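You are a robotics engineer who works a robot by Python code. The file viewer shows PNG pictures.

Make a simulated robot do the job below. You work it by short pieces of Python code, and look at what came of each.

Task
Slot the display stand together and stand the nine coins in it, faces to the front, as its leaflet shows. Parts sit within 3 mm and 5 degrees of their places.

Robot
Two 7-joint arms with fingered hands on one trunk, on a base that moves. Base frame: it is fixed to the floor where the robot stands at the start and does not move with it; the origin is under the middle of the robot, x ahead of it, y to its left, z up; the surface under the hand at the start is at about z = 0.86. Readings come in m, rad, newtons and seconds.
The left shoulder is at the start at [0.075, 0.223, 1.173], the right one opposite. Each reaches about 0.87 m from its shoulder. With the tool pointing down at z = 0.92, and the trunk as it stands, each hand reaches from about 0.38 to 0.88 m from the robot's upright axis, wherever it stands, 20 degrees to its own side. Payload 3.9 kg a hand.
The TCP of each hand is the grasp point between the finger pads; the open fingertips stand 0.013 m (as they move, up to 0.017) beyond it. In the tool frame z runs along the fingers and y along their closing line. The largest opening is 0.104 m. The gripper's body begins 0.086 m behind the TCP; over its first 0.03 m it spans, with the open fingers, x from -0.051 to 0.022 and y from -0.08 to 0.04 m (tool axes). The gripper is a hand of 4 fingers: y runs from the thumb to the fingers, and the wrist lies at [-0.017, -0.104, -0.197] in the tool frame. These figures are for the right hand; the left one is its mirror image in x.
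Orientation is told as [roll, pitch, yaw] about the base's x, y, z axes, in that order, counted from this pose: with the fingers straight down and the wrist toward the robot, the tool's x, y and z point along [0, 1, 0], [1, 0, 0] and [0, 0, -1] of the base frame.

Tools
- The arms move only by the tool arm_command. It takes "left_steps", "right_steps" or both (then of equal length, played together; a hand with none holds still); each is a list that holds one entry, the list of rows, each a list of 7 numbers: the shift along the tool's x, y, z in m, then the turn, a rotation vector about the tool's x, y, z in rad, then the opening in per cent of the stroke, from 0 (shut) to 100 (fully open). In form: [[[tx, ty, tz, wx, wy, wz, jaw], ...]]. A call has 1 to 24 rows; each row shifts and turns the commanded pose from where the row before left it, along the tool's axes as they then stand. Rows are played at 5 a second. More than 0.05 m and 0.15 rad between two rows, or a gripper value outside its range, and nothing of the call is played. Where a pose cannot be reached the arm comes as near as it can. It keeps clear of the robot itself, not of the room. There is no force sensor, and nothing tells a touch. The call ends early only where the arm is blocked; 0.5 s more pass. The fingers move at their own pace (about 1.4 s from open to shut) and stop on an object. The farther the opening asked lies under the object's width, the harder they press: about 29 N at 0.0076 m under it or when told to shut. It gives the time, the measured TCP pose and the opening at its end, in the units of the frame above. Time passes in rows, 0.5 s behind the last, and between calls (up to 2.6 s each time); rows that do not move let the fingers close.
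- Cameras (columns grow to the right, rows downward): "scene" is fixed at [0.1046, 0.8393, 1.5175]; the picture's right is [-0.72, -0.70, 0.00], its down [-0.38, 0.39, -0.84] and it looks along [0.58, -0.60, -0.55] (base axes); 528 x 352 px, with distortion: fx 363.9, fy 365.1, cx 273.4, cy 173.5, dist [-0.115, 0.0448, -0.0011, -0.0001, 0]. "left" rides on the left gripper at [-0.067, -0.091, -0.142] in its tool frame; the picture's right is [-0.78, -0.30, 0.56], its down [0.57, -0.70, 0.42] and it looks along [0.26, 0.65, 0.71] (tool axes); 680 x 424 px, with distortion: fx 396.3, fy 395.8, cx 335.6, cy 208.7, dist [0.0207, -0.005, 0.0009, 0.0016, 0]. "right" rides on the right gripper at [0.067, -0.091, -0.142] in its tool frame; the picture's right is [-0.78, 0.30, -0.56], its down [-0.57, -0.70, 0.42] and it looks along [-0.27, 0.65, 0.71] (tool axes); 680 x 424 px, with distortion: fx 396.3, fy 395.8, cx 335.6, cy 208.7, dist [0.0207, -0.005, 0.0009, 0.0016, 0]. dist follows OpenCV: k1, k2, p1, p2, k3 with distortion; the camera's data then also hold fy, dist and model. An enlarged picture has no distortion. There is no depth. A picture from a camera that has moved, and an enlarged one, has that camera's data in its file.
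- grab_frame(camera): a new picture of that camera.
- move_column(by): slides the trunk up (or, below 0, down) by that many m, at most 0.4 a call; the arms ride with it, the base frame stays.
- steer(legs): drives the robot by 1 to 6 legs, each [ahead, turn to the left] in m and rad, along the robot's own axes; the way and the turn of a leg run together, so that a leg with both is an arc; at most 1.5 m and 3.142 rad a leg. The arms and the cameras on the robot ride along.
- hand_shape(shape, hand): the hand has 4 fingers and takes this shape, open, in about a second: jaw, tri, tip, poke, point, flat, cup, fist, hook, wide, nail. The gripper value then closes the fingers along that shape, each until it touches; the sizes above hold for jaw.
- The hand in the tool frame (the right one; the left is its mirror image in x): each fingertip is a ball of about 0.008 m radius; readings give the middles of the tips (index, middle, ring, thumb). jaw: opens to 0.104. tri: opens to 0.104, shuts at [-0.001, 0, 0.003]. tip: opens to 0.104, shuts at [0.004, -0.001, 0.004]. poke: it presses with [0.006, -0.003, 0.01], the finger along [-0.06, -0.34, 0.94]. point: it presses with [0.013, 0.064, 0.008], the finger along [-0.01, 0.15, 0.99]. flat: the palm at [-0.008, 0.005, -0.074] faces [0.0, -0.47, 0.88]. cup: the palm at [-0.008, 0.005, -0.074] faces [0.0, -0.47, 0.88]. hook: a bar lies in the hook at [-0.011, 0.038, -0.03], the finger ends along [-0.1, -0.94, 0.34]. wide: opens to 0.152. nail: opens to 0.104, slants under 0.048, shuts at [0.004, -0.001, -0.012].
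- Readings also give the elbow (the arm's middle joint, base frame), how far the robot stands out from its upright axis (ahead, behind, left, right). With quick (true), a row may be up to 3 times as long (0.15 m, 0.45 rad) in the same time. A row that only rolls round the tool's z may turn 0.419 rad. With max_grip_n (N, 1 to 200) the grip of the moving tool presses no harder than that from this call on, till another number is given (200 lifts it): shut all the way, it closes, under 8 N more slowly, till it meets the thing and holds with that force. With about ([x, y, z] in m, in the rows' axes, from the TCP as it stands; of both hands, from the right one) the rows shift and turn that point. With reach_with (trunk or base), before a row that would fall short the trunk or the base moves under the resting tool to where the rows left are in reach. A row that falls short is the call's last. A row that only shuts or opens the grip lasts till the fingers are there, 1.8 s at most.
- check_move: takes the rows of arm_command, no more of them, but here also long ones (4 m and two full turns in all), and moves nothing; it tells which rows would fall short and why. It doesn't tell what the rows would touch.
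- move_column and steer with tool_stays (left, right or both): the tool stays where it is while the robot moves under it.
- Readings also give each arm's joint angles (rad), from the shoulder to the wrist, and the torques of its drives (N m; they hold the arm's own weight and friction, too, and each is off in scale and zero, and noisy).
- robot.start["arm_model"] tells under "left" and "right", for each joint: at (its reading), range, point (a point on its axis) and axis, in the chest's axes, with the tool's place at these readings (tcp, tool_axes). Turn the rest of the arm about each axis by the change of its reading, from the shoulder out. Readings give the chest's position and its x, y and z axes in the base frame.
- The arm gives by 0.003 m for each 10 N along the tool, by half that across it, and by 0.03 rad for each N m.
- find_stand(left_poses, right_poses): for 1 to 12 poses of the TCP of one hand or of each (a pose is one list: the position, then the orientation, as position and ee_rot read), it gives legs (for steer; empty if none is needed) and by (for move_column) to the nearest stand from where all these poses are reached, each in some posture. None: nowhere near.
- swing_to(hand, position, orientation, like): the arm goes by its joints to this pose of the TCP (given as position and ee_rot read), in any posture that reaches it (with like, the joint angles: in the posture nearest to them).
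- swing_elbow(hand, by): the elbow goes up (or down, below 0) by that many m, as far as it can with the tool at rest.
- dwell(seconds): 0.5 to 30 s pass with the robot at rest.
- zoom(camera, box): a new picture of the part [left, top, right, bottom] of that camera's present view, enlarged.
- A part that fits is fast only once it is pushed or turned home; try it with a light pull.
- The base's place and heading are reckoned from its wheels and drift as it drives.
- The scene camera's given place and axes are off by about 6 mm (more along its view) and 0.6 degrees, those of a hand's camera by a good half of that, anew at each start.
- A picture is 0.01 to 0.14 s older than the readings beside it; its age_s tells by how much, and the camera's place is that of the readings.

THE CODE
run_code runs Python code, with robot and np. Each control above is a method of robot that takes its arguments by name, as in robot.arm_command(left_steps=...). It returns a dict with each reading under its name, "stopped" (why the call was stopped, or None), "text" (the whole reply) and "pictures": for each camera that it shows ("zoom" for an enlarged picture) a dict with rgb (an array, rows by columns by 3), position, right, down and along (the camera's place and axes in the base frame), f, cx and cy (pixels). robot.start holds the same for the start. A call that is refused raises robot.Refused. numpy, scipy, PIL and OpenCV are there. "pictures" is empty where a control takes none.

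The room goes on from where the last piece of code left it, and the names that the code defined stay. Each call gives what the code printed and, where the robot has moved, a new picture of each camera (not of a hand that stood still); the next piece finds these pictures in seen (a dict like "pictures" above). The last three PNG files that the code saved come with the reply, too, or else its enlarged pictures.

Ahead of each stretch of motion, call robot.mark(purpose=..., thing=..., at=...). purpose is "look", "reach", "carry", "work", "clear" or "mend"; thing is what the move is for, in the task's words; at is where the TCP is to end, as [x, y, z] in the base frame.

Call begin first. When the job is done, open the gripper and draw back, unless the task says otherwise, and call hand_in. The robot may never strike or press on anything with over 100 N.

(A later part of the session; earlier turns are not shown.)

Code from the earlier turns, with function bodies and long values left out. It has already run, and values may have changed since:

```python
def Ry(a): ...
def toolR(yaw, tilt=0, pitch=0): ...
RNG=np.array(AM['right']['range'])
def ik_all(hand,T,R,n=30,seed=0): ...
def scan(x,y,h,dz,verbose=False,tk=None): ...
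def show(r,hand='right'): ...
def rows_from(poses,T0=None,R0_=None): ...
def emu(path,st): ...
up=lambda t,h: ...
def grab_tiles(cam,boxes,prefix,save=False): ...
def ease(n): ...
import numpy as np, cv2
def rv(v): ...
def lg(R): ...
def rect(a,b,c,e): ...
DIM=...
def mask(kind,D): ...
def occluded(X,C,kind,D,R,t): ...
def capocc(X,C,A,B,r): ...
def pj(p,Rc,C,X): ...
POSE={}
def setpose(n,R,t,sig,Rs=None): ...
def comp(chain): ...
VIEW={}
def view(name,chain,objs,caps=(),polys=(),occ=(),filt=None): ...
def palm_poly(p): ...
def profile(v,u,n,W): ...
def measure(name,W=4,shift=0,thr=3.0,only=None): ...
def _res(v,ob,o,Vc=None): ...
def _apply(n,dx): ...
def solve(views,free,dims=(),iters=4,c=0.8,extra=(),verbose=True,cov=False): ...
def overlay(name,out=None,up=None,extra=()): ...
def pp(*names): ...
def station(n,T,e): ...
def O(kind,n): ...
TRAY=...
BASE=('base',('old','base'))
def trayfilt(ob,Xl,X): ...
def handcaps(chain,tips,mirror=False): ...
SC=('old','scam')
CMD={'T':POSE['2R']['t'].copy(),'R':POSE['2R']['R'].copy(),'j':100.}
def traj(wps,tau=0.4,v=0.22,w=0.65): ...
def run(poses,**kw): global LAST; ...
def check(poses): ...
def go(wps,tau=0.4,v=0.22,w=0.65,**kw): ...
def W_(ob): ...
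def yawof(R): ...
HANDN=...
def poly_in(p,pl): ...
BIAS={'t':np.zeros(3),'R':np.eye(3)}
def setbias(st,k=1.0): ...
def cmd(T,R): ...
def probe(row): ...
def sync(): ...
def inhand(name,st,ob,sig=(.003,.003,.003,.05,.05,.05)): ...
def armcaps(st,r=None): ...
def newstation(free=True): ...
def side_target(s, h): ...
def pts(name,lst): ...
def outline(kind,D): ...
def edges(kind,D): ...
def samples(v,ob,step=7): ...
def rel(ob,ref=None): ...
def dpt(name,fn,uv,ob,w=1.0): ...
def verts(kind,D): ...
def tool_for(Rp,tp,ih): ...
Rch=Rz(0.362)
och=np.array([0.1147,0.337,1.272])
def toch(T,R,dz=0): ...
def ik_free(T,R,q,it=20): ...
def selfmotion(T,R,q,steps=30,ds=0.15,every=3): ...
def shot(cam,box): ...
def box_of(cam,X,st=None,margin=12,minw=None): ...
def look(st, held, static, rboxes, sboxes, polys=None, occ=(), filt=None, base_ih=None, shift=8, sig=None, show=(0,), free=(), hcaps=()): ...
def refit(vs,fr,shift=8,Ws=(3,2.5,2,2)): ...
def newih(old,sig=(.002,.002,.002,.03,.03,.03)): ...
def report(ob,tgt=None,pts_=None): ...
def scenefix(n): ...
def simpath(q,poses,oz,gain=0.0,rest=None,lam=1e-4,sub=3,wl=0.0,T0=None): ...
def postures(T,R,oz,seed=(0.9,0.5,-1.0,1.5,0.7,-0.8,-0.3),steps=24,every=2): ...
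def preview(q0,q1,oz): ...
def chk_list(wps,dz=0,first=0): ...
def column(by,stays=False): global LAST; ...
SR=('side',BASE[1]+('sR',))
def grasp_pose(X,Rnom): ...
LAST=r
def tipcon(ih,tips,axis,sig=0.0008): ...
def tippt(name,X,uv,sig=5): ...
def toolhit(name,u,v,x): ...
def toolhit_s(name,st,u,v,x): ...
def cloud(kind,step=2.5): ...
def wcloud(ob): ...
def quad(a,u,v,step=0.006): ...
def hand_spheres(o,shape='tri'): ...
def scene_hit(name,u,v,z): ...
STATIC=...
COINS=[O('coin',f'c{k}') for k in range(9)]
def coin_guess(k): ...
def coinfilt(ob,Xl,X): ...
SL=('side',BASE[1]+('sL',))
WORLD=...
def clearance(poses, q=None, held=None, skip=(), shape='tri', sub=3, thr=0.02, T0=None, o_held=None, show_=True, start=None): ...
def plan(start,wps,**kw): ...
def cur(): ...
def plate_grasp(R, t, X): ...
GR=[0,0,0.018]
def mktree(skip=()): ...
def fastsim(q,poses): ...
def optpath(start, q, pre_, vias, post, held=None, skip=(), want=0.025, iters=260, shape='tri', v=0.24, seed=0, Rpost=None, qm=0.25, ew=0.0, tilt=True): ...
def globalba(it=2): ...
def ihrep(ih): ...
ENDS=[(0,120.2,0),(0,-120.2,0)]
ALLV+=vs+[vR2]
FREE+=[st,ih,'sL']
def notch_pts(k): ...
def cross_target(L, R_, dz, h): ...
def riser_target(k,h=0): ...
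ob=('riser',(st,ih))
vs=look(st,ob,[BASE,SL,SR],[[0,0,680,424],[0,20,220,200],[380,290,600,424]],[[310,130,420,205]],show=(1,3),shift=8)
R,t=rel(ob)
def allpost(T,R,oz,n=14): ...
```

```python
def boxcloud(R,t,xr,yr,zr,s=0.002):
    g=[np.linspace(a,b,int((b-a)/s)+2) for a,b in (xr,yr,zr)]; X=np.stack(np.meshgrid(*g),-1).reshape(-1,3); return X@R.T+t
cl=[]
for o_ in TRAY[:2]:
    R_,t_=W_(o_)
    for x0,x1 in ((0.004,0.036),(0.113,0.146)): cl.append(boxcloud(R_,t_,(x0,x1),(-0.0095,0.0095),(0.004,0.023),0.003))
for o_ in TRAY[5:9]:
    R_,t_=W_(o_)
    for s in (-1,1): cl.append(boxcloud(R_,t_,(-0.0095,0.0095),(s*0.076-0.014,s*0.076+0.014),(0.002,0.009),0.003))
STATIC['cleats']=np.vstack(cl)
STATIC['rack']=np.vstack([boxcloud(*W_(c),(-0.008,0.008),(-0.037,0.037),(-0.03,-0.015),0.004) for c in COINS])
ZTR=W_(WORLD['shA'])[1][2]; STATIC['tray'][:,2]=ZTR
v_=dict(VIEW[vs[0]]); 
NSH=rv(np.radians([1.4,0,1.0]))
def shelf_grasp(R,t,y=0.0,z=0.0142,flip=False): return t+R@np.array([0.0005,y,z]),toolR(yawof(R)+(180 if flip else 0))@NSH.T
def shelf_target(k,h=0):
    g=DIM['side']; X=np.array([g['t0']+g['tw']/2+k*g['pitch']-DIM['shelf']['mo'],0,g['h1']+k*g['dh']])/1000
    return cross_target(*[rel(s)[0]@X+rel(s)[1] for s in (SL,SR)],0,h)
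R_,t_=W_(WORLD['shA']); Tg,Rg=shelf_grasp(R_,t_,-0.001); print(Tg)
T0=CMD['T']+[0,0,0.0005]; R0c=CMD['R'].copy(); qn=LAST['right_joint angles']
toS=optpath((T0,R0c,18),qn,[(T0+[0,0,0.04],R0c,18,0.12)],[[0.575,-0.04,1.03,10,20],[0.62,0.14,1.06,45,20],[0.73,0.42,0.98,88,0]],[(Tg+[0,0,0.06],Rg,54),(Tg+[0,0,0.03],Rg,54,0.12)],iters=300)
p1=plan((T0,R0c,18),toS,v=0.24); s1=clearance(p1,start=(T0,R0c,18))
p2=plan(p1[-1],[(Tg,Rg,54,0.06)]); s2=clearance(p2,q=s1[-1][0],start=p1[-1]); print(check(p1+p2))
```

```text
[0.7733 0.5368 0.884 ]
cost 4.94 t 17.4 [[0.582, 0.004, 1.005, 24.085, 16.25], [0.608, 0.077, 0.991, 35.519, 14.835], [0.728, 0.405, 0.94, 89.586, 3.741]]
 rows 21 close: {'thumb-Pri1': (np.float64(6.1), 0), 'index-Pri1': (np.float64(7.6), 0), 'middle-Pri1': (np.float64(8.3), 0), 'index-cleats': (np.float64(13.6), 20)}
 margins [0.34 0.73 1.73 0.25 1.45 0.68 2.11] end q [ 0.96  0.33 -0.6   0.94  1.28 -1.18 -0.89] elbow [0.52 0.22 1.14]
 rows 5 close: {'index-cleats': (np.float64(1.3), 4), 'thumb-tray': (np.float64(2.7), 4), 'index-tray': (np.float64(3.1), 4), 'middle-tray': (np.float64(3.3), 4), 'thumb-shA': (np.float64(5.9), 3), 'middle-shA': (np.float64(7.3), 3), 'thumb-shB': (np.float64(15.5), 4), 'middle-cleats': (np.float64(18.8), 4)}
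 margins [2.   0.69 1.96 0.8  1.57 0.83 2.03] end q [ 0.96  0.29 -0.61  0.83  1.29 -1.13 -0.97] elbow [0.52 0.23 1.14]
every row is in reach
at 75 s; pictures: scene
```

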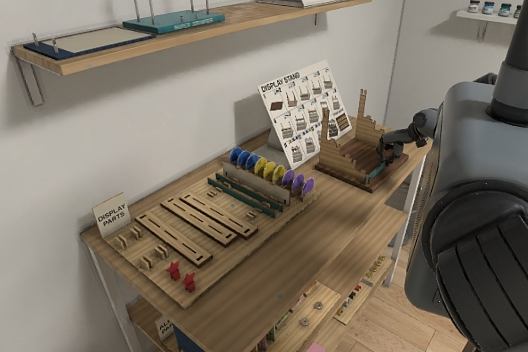

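```python
Tg,Rg=shelf_grasp(R_,t_,-0.005); toS=toS[:-2]+[(Tg+[0,0,0.06],Rg,54),(Tg+[0,0,0.028],Rg,54,0.12)]
p1=plan((T0,R0c,18),toS,v=0.24)
def release(press,ease_,j):
    Tp=CMD['T']-[0,0,press]; T0=CMD['T']+[0,0,ease_]; R=CMD['R'].copy()
    return run(([(Tp,R,0.0),(Tp,R,0.0)] if press else [])+[(T0,R,0.0),(T0,R,float(j))])
release(0.002,0.0005,18)
robot.mark(purpose='reach',thing='first shelf',at=list(map(float,Tg)))
r=run(p1); print(r['right_fingertips'])
st=newstation()
HANDM=np.array([(318,215),(340,180),(372,150),(443,108),(470,98),(560,113),(690,158),(690,430),(300,430),(285,385),(290,355),(325,335),(355,305),(372,270),(350,262),(325,243)],float)
near=[WORLD[k] for k in ('shA','shB','shC')]
vs=look(st,None,near,[[0,0,680,424],[0,60,300,300]],[],polys=[HANDM],filt=trayfilt,show=(0,))
R_,t_=W_(WORLD['shA']); Rs,ts=comp((st,)); print('tcp in part frame',R_.T@(ts-t_)*1000,(ts-CMD['T'])*1000,np.degrees(lg(Rs@CMD['R'].T)))
print('tips',(np.array(r['right_fingertips'])@Rs.T+ts-t_)@R_*1000)
n=shot('scene',[305,110,415,200]); view(n,SC,[BASE,SR,SL,WORLD['Pri1']],caps=armcaps(st)); refit([n],['p_ri1'],3); report(WORLD['Pri1'],pts_=ENDS); overlay(n,'o1')
```

```text
t 77.2 rows 4 pos [ 0.5471 -0.1511  0.9021] err mm [ 0.2 -0.2 -0.4] deg [ 0.06 -0.15  0.01] w 0.0168 q [-0.78  0.38  0.78  2.09  1.08 -0.96 -0.41] tq [-3.53  7.69  6.5   4.84 -0.57  0.73  0.11] chest z 1.2708
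t 81.9 rows 21 pos [0.7778 0.5364 0.9117] err mm [ 0.5 -0.8 -0.3] deg [-0.03  0.07 -0.16] w 0.0565 q [ 0.98  0.31 -0.6   0.89  1.29 -1.18 -0.92] tq [19.43  3.97  4.48  5.3  -0.31  0.54  0.14] chest z 1.2708
[[0.01, 0.035, 0.0039], [-0.0113, 0.0356, 0.0031], [-0.0305, -0.007, -0.0539], [0.0004, -0.0358, 0.0034]]
{'v57': (152, 0.27), 'v58': (202, 0.34)}
tcp in part frame [ 0.5118 -4.4837 42.3621] [-0.5149 -0.0328  0.1621] [-0.0078  0.0857 -0.1597]
tips [[ 35.446    6.0336  39.329 ]
 [ 36.3387 -15.2566  40.1162]
 [ -7.3504 -35.1708  96.0366]
 [-35.1968  -4.6019  38.0912]]
{'v59': (230, 0.39)}
in base [-79.99  -0.27   3.93] [ 0.08 -0.21  0.12]
[[ -80.24  119.93    4.1 ]
 [ -79.73 -120.47    3.75]]
at 82 s; pictures: scene, right, o0.png, o1.png
```

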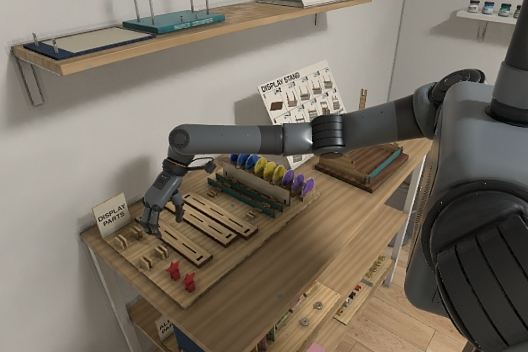

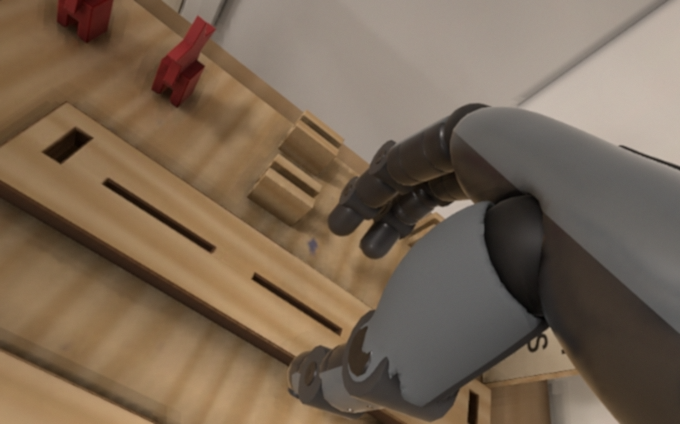

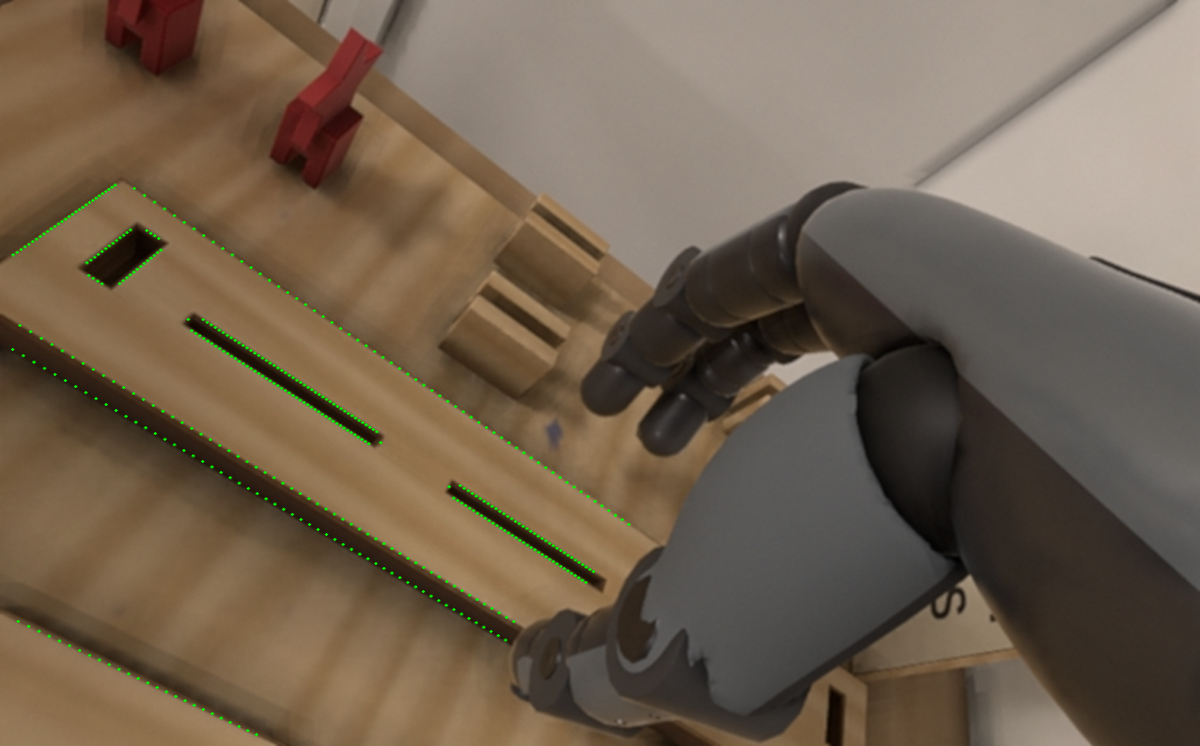

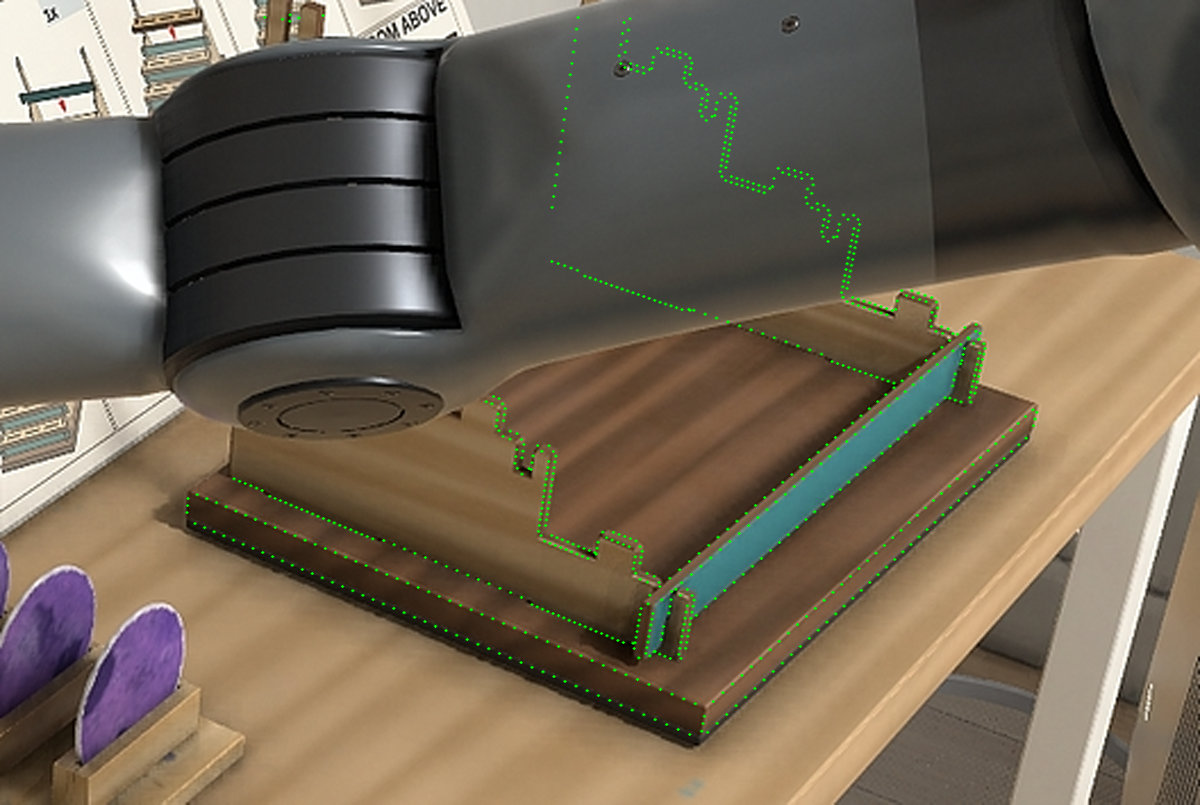

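```python
ALLV+=vs; FREE+=[st]; stA=st
vstarA=shot('right',[30,0,240,131])
NSH=rv(np.radians([0.3,0,0.5])); setbias(st,0.7)
Tg,Rg=cmd(*shelf_grasp(R_,t_,-0.005,0.0128))
poses=traj([(Tg,Rg,54,0.05)]); poses.append((Tg,Rg,0.0)); r=run(poses); print(r['right_fingertips'])
st=newstation(); inhand('ihs1',st,WORLD['shA']); ob=('shelf',(st,'ihs1'))
vs=look(st,ob,[WORLD['shB']],[[0,0,680,424],[0,60,300,300]],[[130,190,235,275]],polys=[HANDM],filt=trayfilt,show=(0,2))
ihrep('ihs1'); pp(ob[1]); print('tips',(np.array(r['right_fingertips'])-POSE['ihs1']['t'])@POSE['ihs1']['R']*1000)
Th,Rh=tool_for(*shelf_target(0,0.02),'ihs1'); H=('shelf',POSE['ihs1']['R'],POSE['ihs1']['t'])
carry=optpath(cur(),r['right_joint angles'],[(CMD['T']+[0,0,0.03],CMD['R'],0,0.08)],[[0.73,0.38,0.975,85,5],[0.615,0.13,1.08,38,27],[0.585,-0.04,1.05,6,25]],[(Th+[0,0,0.025],Rh,0),(Th,Rh,0,0.1)],held=H,skip=('shA',),iters=300)
p3=traj(carry,v=0.24); _=clearance(p3,held=H,skip=('shA',),thr=0.025,o_held=0.044); print(check(p3))
```

```text
t 84.5 rows 6 pos [0.7779 0.538  0.8811] err mm [ 0.2  0.8 -1.4] deg [-0.08  0.11  0.06] w 0.0346 q [ 1.    0.26 -0.62  0.76  1.29 -1.13 -0.98] tq [19.36  3.52  4.56  4.96 -0.22  0.69  0.01] chest z 1.2708
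[[0.009, 0.026, 0.0039], [-0.0111, 0.0252, 0.0039], [-0.0299, -0.0062, -0.0589], [0.0002, -0.0313, 0.0032]]
{'v61': (160, 0.27), 'v62': (234, 0.35), 'v63': (215, 0.21)}
tcp in part [ 2.62 -3.92 11.2 ] part in tool [ 1.18 -0.27  0.73]
('17R', 'ihs1') [773.9 534.4 869.6] [-0.21  0.95 94.67]
tips [[ 28.5828   5.4298   7.885 ]
 [ 28.0392 -14.6785   7.7769]
 [ -4.4082 -34.1763  69.8272]
 [-28.6027  -4.0975   7.3587]]
cost 5.3 t 41.0 [[0.749, 0.438, 0.965, 74.66, 11.355], [0.643, 0.13, 1.099, 24.082, 26.643], [0.598, -0.019, 1.047, -0.789, 28.931]]
 rows 23 close: {'HELD-tray': (np.float64(2.0), 0), 'index-tray': (np.float64(2.4), 0), 'middle-tray': (np.float64(2.6), 0), 'thumb-tray': (np.float64(3.3), 0), 'index-cleats': (np.float64(7.7), 0), 'HELD-sR': (np.float64(9.1), 22), 'HELD-sL': (np.float64(9.6), 22), 'HELD-Pri1': (np.float64(20.5), 22), 'thumb-Pri1': (np.float64(21.9), 22), 'thumb-shB': (np.float64(23.5), 0), 'middle-cleats': (np.float64(24.1), 0), 'HELD-cleats': (np.float64(24.2), 1)}
 margins [0.45 0.68 1.64 0.2  1.44 0.54 2.04] end q [-0.7   0.48  0.84  2.08  1.04 -1.16 -0.26] elbow [ 0.14 -0.04  1.08]
every row is in reach
at 85 s; pictures: scene, right, o0.png, o1.png
```

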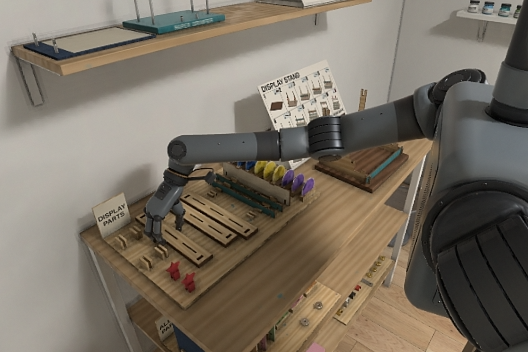

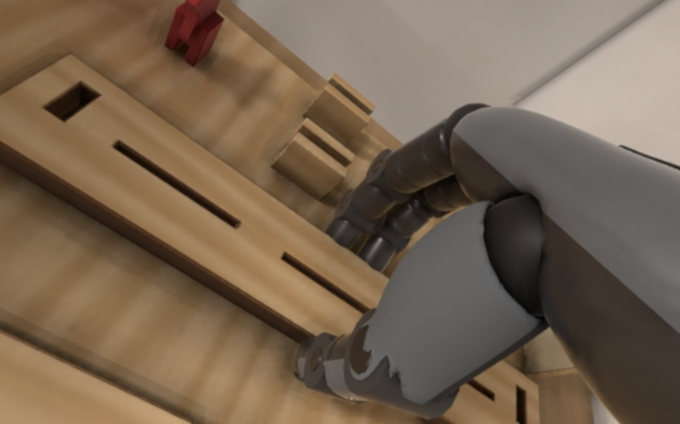

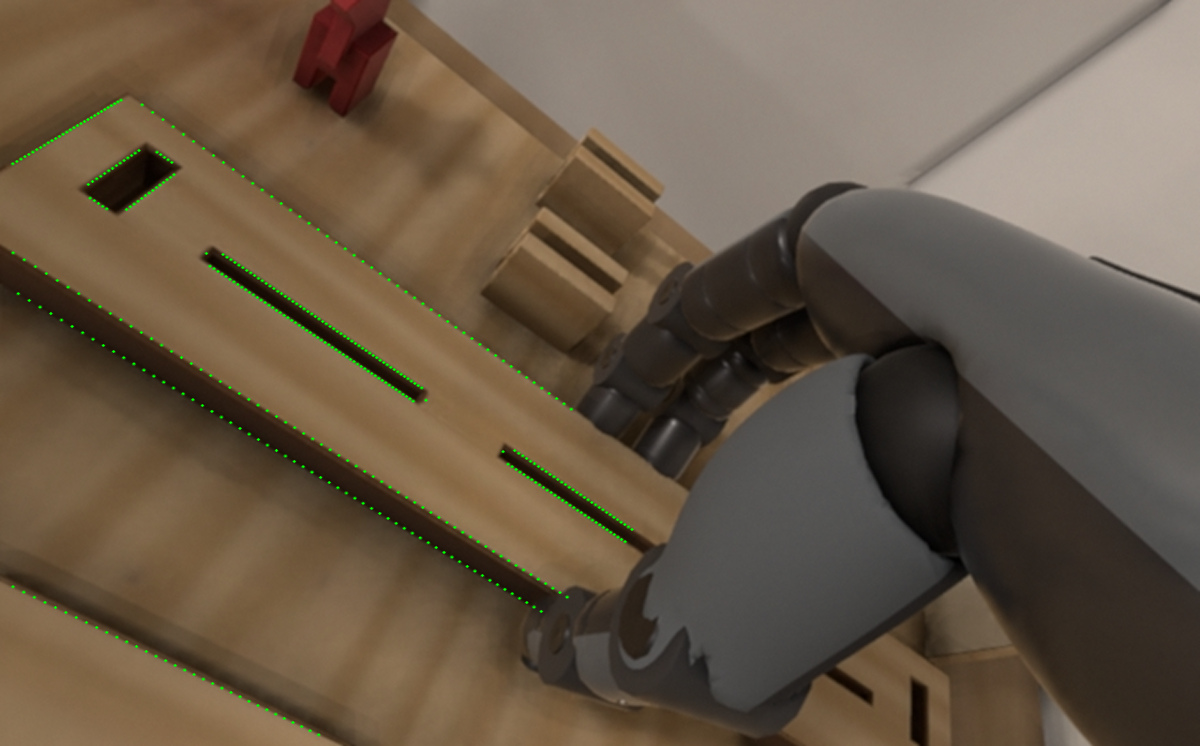

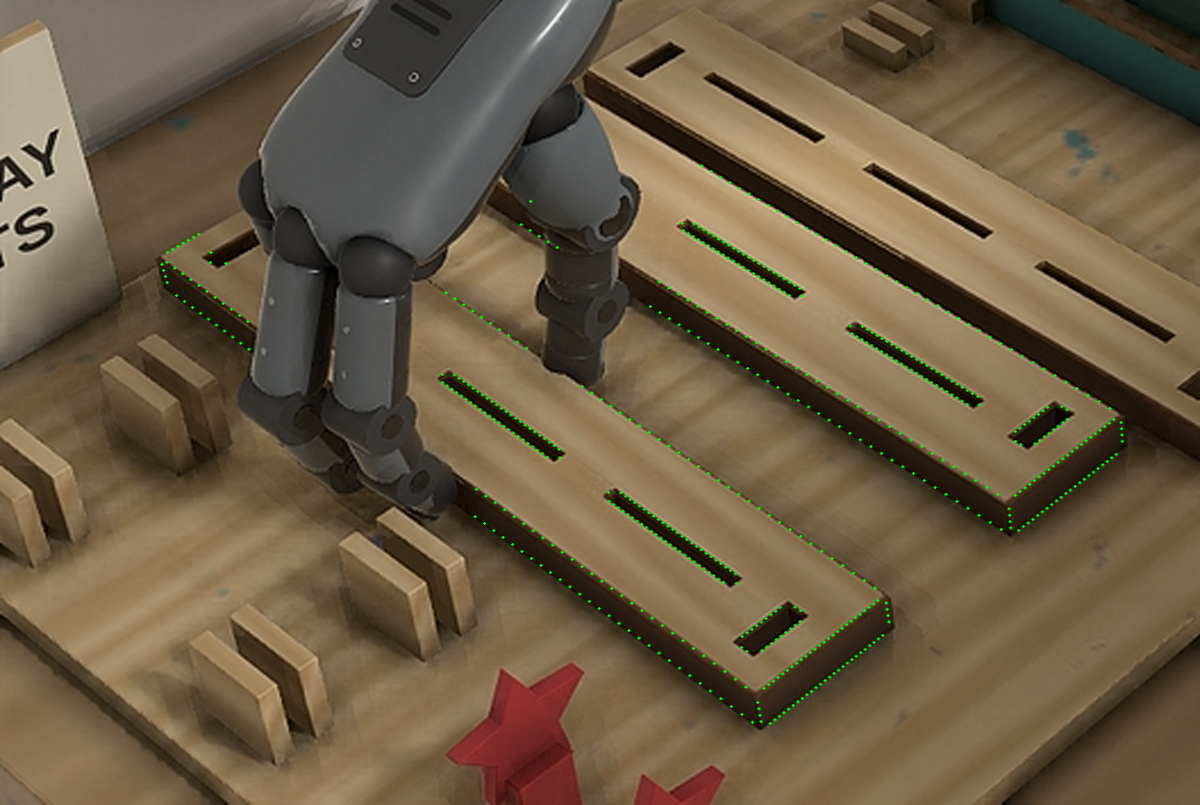

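```python
robot.mark(purpose='carry',thing='first shelf',at=list(map(float,Th-[0,0,0.02])))
del WORLD['shA']; BIAS['t']*=0; BIAS['R']=np.eye(3)
r=run(p3); print(r['right_fingertips'])
st=newstation(); ih=newih('ihs1',(.003,.003,.003,.05,.05,.05)); ob=('shelf',(st,ih))
HANDS=np.array([(322,225),(343,185),(378,152),(443,108),(470,98),(560,113),(690,158),(690,430),(610,430),(548,335),(470,392),(455,418),(425,424),(300,385),(290,350),(320,335),(355,310),(378,272),(350,255)],float)
vs=look(st,ob,[BASE,SL,SR,WORLD['Pri1']],[[0,0,680,424],[0,20,220,200],[400,290,620,424]],[[310,130,420,205]],polys=[HANDS],show=(0,1,3),shift=12)
MORT=[(4.9,120.05,0),(4.9,-120.05,0)]
report(ob,pts_=MORT); ihrep(ih); print((POSE[st]['t']-CMD['T'])*1000,np.degrees(lg(POSE[st]['R']@CMD['R'].T)))
def tab_pts(k):
    g=DIM['side']; X=np.array([g['t0']+g['tw']/2+k*g['pitch'],0,g['h1']+k*g['dh']])/1000
    return np.array([rel(s)[0]@X+rel(s)[1] for s in (SL,SR)])*1000
print(tab_pts(0))
```

```text
t 89.6 rows 23 pos [ 0.5639 -0.1545  0.9376] err mm [-0.3  0.1 -1.3] deg [-0.14 -0.08  0.11] w 0.0338 q [-0.7   0.48  0.83  2.09  1.03 -1.17 -0.26] tq [-2.33  9.    7.08  5.03 -0.7   0.86  0.13] chest z 1.2708
[[0.0093, 0.0249, 0.0041], [-0.0111, 0.0252, 0.0039], [-0.0301, -0.0039, -0.0653], [0.0002, -0.0313, 0.0032]]
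{'v65': (311, 0.37), 'v66': (280, 0.39), 'v67': (72, 0.4), 'v68': (368, 0.31)}
in base [-64.78  -0.48  44.29] [-0.18 -0.75 -0.1 ]
[[ -59.66  119.56   43.99]
 [ -60.1  -120.54   44.73]]
tcp in part [ 2.35 -3.89 12.25] part in tool [ 0.53 -0.36  0.98]
[-0.3632 -0.2196 -1.8226] [-0.0857 -0.0937  0.1843]
[[ -59.8974  119.7436   26.9538]
 [ -60.021  -120.1672   27.4473]]
at 90 s; pictures: scene, right, o0.png, o1.png, o2.png
```

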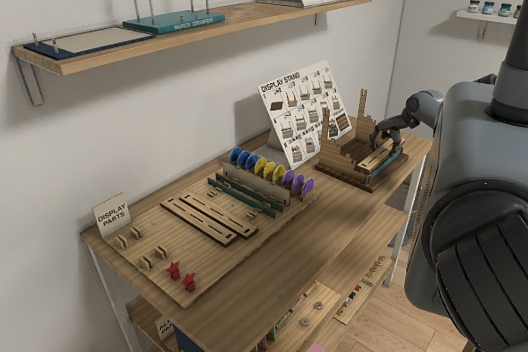

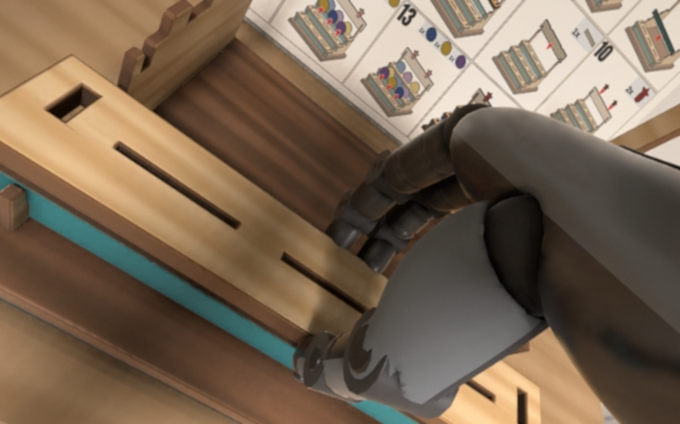

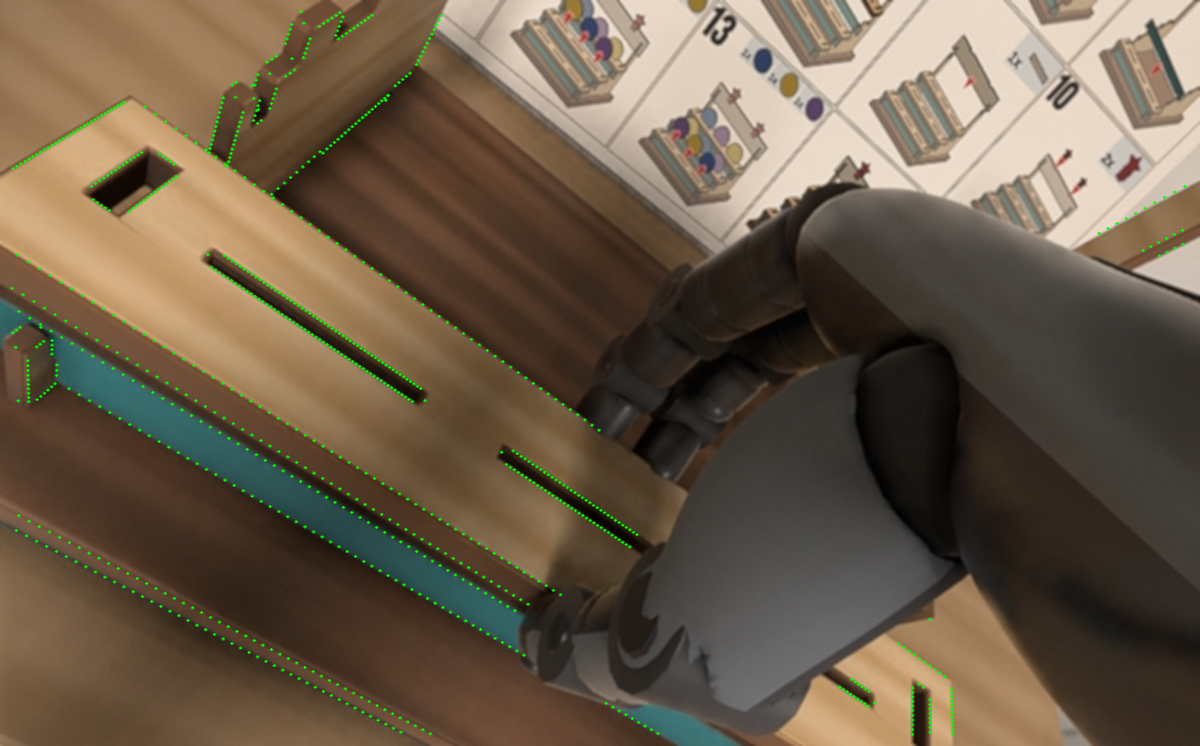

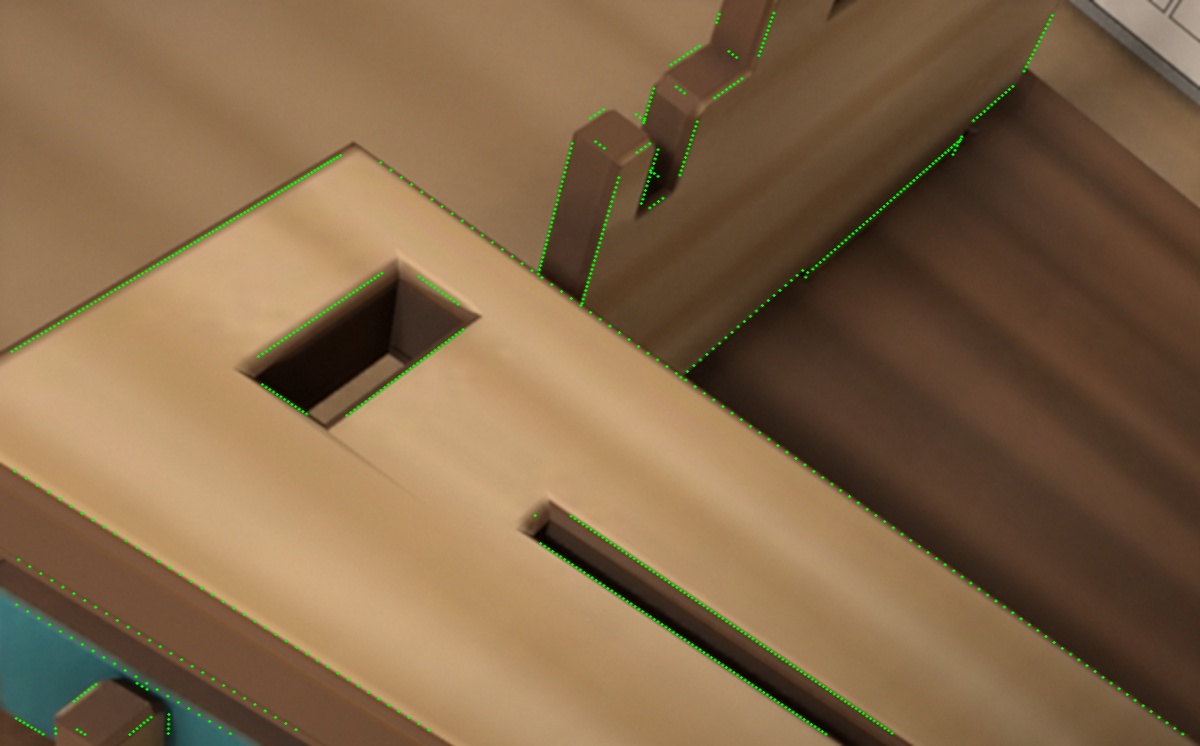

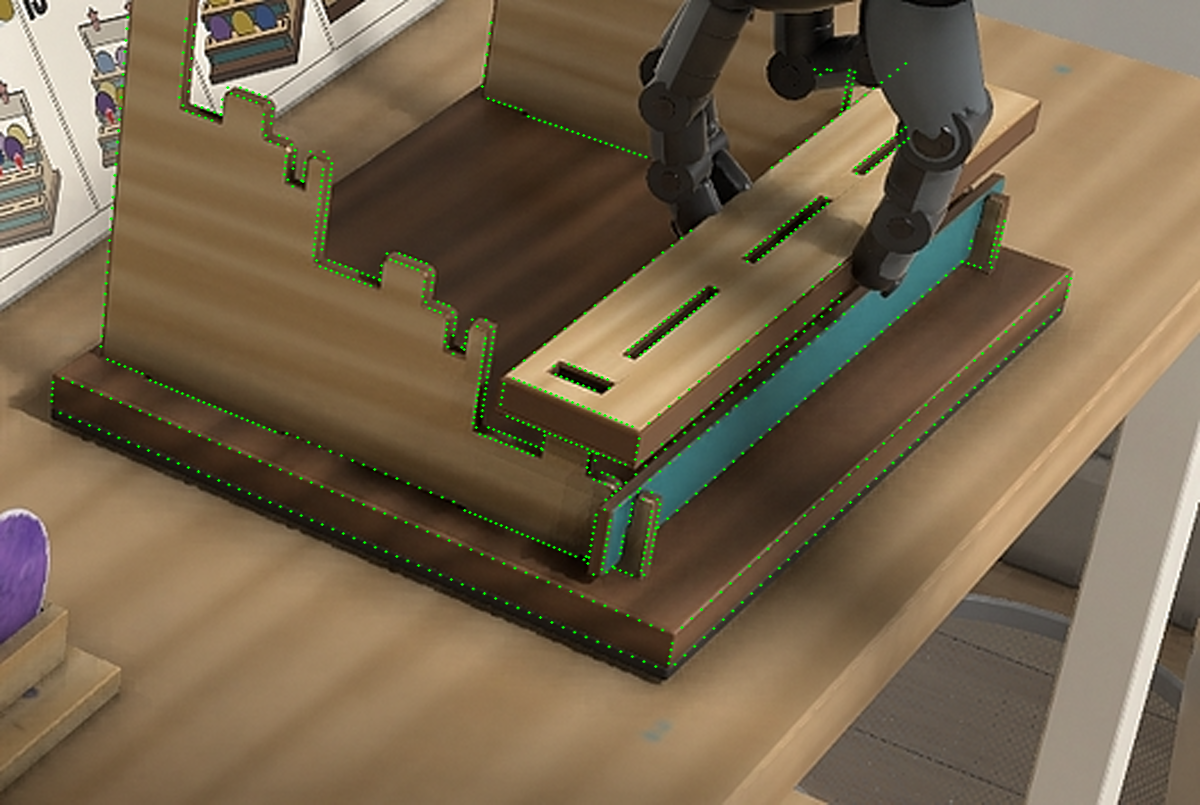

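```python
setbias(st)
A1=cmd(*tool_for(*shelf_target(0,0.0135),ih)); B=cmd(*tool_for(*shelf_target(0,-0.0012),ih))
robot.mark(purpose='work',thing='first shelf onto its tabs',at=list(map(float,B[0])))
r=go([(*A1,0,0.02),(*B,0,0.02)],tau=0.2,w=0.15)
st=newstation(False); ih=newih(ih,(.003,.003,.003,.04,.04,.04)); ob=('shelf',(st,ih))
vs=look(st,ob,[BASE,SL,SR,WORLD['Pri1']],[[0,0,680,424],[0,20,220,200],[400,290,620,424]],[[310,130,420,205]],polys=[HANDS],show=(1,3),shift=8)
report(ob,pts_=MORT); ihrep(ih); print((POSE[st]['t']-CMD['T'])*1000,np.degrees(lg(POSE[st]['R']@CMD['R'].T)))
```

```text
t 91.2 rows 6 pos [ 0.5639 -0.1535  0.9208] err mm [-0.4  0.9  0.3] deg [-0.12  0.2  -0.02] w 0.0338 q [-0.69  0.48  0.8   2.06  1.01 -1.15 -0.27] tq [-1.7   9.21  6.86  4.5  -0.6   0.82  0.03] chest z 1.2708
{'v70': (303, 0.32), 'v71': (304, 0.43), 'v72': (108, 0.47), 'v73': (327, 0.34)}
in base [-64.97  -0.01  27.66] [ 0.11  0.21 -0.04]
[[ -59.99  120.04   27.88]
 [ -60.15 -120.06   27.41]]
tcp in part [ 2.33 -3.97 12.27] part in tool [ 0.44 -0.26  0.95]
[-0.4773 -0.1197 -0.1565] [-0.0987  0.2013  0.1481]
at 91 s; pictures: scene, right, o0.png, o1.png
```

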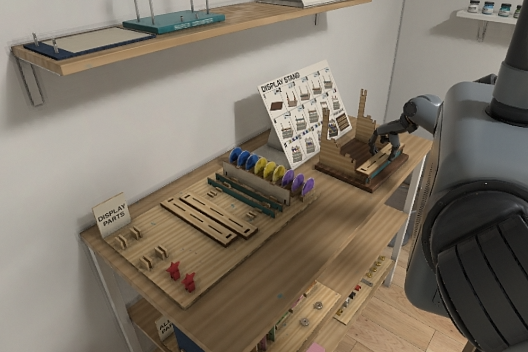

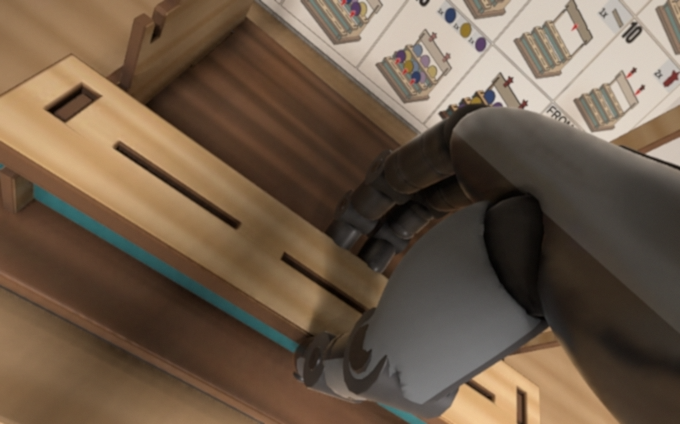

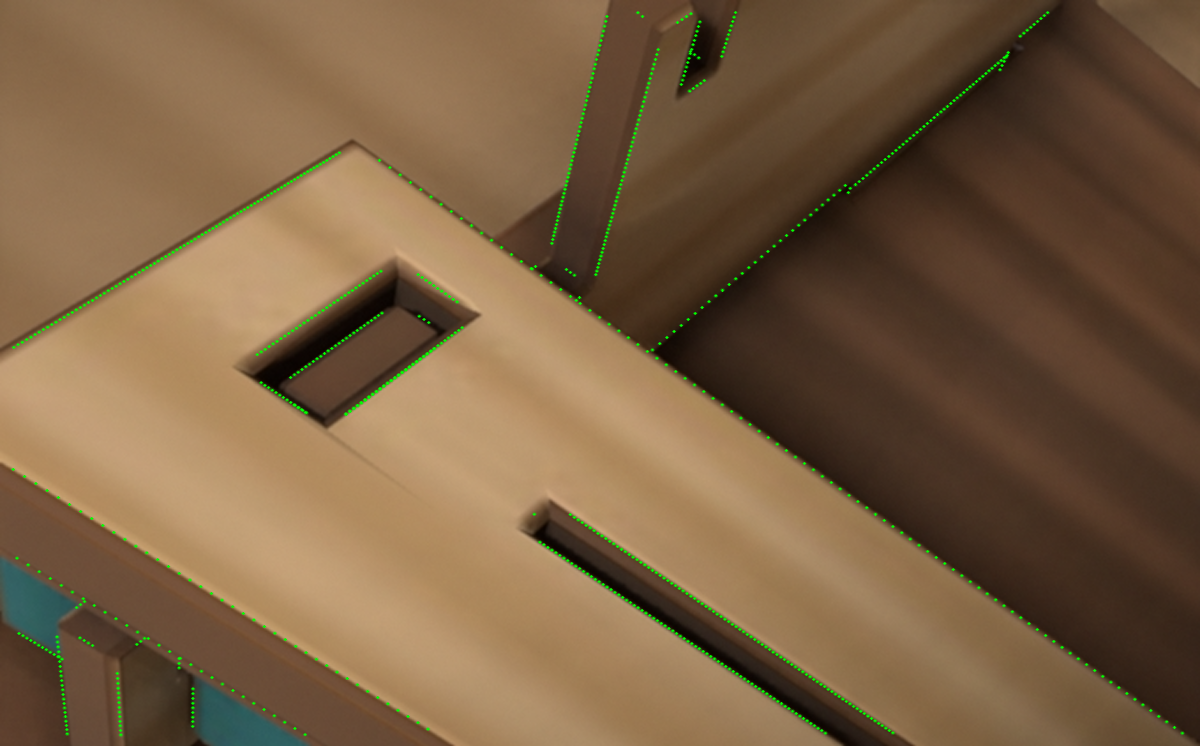

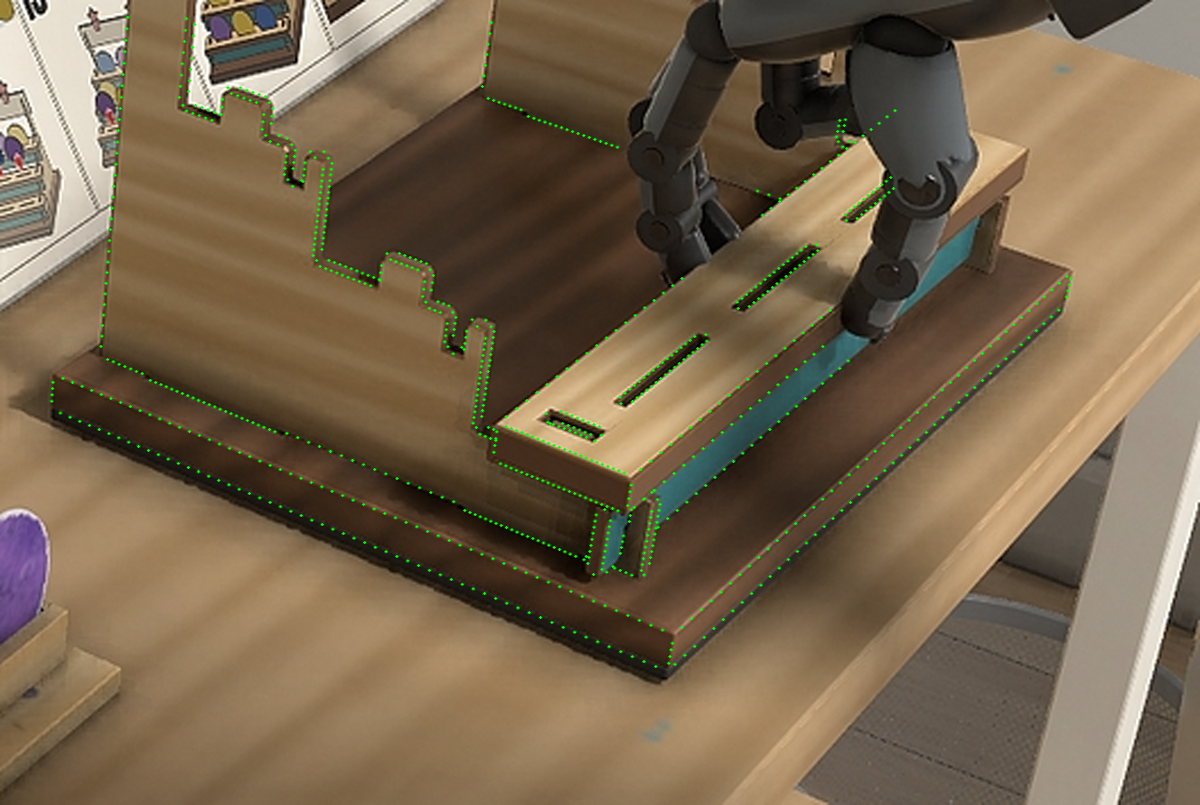

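```python
def register(name,ob,dz=0):
    R,t=rel(ob); setpose('p_'+name,R,t+[0,0,dz],[.001,.001,.001,.01,.02,.005]); WORLD['P'+name]=(ob[0],BASE[1]+('p_'+name,))
register('sh1',ob,-0.0003)
def goto_pre(Tg,Rg,jrel,jpre,vias,thing,press=0.002,lift=0.04,hpre=0.035,iters=200,post=None,**kw):
    T0=CMD['T']+[0,0,0.0005]; R0c=CMD['R'].copy()
    w=optpath((T0,R0c,jrel),LAST['right_joint angles'],[(T0+[0,0,lift],R0c,jrel,0.12)],vias,post or [(Tg+[0,0,hpre+0.03],Rg,jpre),(Tg+[0,0,hpre],Rg,jpre,0.12)],iters=iters,**kw)
    p1=plan((T0,R0c,jrel),w,v=0.24); s1=clearance(p1,start=(T0,R0c,jrel))
    p2=plan(p1[-1],[(Tg,Rg,jpre,0.06)]); clearance(p2,q=s1[-1][0],start=p1[-1],thr=0.01); c=check(p1+p2); print(c)
    return p1,c
NAT=rv(np.radians([6.3,0,2.9])); NOFF=0.0008
R_,t_=W_(WORLD['ri2']); Tg,Rg=plate_grasp(R_,t_,GR)
p1,c=goto_pre(Tg,Rg,54,12,[[0.582,0.004,1.01,24,16],[0.615,0.09,1.0,40,15],[0.72,0.24,0.98,85,3]],'second riser')
```

```text
cost 3.65 t 12.8 [[0.59, 0.009, 0.999, 30.277, 18.91], [0.623, 0.052, 0.992, 38.18, 16.397], [0.736, 0.231, 0.956, 79.7, 6.176]]
 rows 19 close: {'thumb-Psh1': (np.float64(3.5), 0), 'index-Psh1': (np.float64(9.0), 0), 'middle-Psh1': (np.float64(9.2), 0)}
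 margins [0.45 0.88 1.7  0.35 1.4  0.52 1.86] end q [ 0.52  0.7  -0.2   1.37  1.45 -1.46 -1.14] elbow [0.47 0.06 1.1 ]
 rows 5 close: {'thumb-ri3': (np.float64(2.2), 4), 'thumb-ri2': (np.float64(2.7), 3), 'index-ri2': (np.float64(4.7), 4), 'middle-ri2': (np.float64(5.6), 4)}
 margins [1.66 1.06 2.34 1.15 1.41 0.55 1.79] end q [ 0.51  0.66 -0.23  1.3   1.44 -1.42 -1.21] elbow [0.47 0.07 1.09]
every row is in reach
at 91 s; pictures: scene
```

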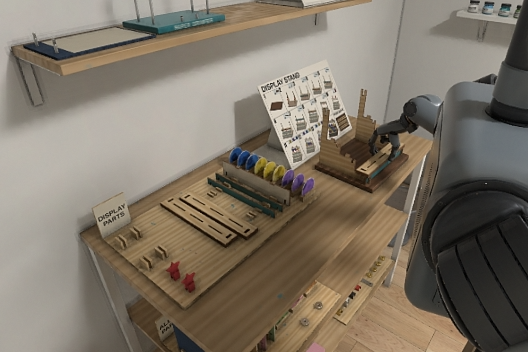

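```python
release(0.002,0.0005,54)
robot.mark(purpose='reach',thing='second riser',at=list(map(float,Tg)))
r=run(p1)
def pregrasp_look(key,polys,keys,boxes=([0,0,680,424],[0,60,300,300]),occ=(),filt=trayfilt,show=(0,)):
    st=newstation(); vs=look(st,None,[WORLD[k] for k in keys],boxes,[],polys=polys,filt=filt,show=show,occ=[WORLD[k] for k in occ])
    R_,t_=W_(WORLD[key]); Rs,ts=comp((st,)); print('tcp in part frame',np.round(R_.T@(ts-t_)*1000,1),'bias',np.round((ts-CMD['T'])*1000,1),np.round(np.degrees(lg(Rs@CMD['R'].T)),2))
    return st,vs
st,vs=pregrasp_look('ri2',[HANDN],('ri2','ri3','shB','shC'),occ=('hdr',)); ALLV+=vs; FREE+=[st]
setbias(st,0.8); assert np.linalg.norm(BIAS['t'])<0.003
Tg,Rg=cmd(*plate_grasp(*W_(WORLD['ri2']),GR))
poses=traj([(Tg,Rg,12,0.06)]); poses.append((Tg,Rg,0.0)); r=run(poses); print(r['right_fingertips'])
st=newstation(); inhand('ihr2',st,WORLD['ri2']); ob=('riser',(st,'ihr2'))
vs=look(st,ob,[WORLD[k] for k in ('ri3','shB','shC')],[[0,0,680,424],[0,90,300,300]],[[195,160,300,235]],filt=trayfilt,show=(0,),occ=[WORLD['hdr']])
ihrep('ihr2'); BIAS['t']*=0; BIAS['R']=np.eye(3)
def plan_carry(kind,ih,key,target,h,vias,iters=220,lift=0.03,o_held=None,Rpost=None,happ=0.025,**kw):
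    Th,Rh=tool_for(*target(h),ih); Th=Th+[0,0,0.0015]; H=(kind,POSE[ih]['R'],POSE[ih]['t'])
    w=optpath(cur(),LAST['right_joint angles'],[(CMD['T']+[0,0,lift],CMD['R'],0,0.08)],vias,[(Th+[0,0,happ],Rh,0),(Th,Rh,0,0.1)],held=H,skip=(key,),iters=iters,Rpost=Rpost,**kw)
    p=traj(w,v=0.24); clearance(p,held=H,skip=(key,),thr=0.022,o_held=o_held); print(check(p)); return p,Th
p3,Th=plan_carry('riser','ihr2','ri2',lambda h:riser_target(1,h),0.031,[[0.746,0.28,0.975,80,5],[0.62,0.12,1.09,37,27],[0.61,-0.05,1.06,6,25]],Rpost=NAT.T)
```

```text
t 93.2 rows 4 pos [ 0.5641 -0.1536  0.9207] err mm [-0.2  0.8 -0.3] deg [-0.12  0.2  -0.14] w 0.0569 q [-0.69  0.48  0.8   2.05  1.01 -1.15 -0.27] tq [-2.15  9.03  6.79  4.42 -0.67  0.72  0.01] chest z 1.2708
t 97.3 rows 19 pos [0.7718 0.2994 0.9216] err mm [-0.4 -0.8 -1.4] deg [-0.07  0.09  0.01] w 0.0107 q [ 0.52  0.7  -0.22  1.37  1.46 -1.46 -1.13] tq [15.01  8.43  6.22  4.62 -0.03  0.42  0.11] chest z 1.2708
{'v74': (257, 0.34), 'v75': (356, 0.34)}
tcp in part frame [ 1.6  1.8 52.9] bias [-1.8  0.1 -0.1] [-0.05  0.17 -0.04]
t 99.5 rows 6 pos [0.7727 0.2996 0.8886] err mm [-0.9 -0.5  0.5] deg [-0.22  0.22 -0.14] w 0.0008 q [ 0.52  0.66 -0.24  1.29  1.44 -1.41 -1.21] tq [15.49  7.78  5.59  4.67  0.14  0.38  0.07] chest z 1.2708
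[[0.0069, 0.0071, 0.0039], [-0.0111, 0.0067, 0.0028], [-0.0295, -0.0065, -0.0553], [0.0003, -0.0079, 0.0019]]
{'v76': (311, 0.3), 'v77': (251, 0.47), 'v78': (320, 0.14)}
tcp in part [ 0.27 -0.15 17.4 ] part in tool [ 4.14 -0.55  2.73]
cost 4.14 t 19.7 [[0.743, 0.281, 0.97, 80.241, 5.446], [0.622, 0.122, 1.098, 34.417, 28.541], [0.61, -0.038, 1.052, 4.057, 27.247]]
 rows 22 close: {'HELD-cleats': (np.float64(0.2), 0), 'HELD-tray': (np.float64(1.4), 0), 'thumb-tray': (np.float64(7.9), 0), 'thumb-ri3': (np.float64(8.5), 0), 'index-tray': (np.float64(8.7), 0), 'middle-tray': (np.float64(8.7), 0), 'HELD-sR': (np.float64(9.5), 21), 'HELD-sL': (np.float64(9.6), 21), 'HELD-hdr': (np.float64(20.8), 5), 'thumb-hdr': (np.float64(21.0), 0)}
 margins [0.52 0.96 1.61 0.25 1.25 0.54 1.8 ] end q [-0.63  0.57  0.84  2.05  1.07 -1.17 -0.24] elbow [ 0.17 -0.05  1.08]
every row is in reach
at 99 s; pictures: scene, right, o0.png
```

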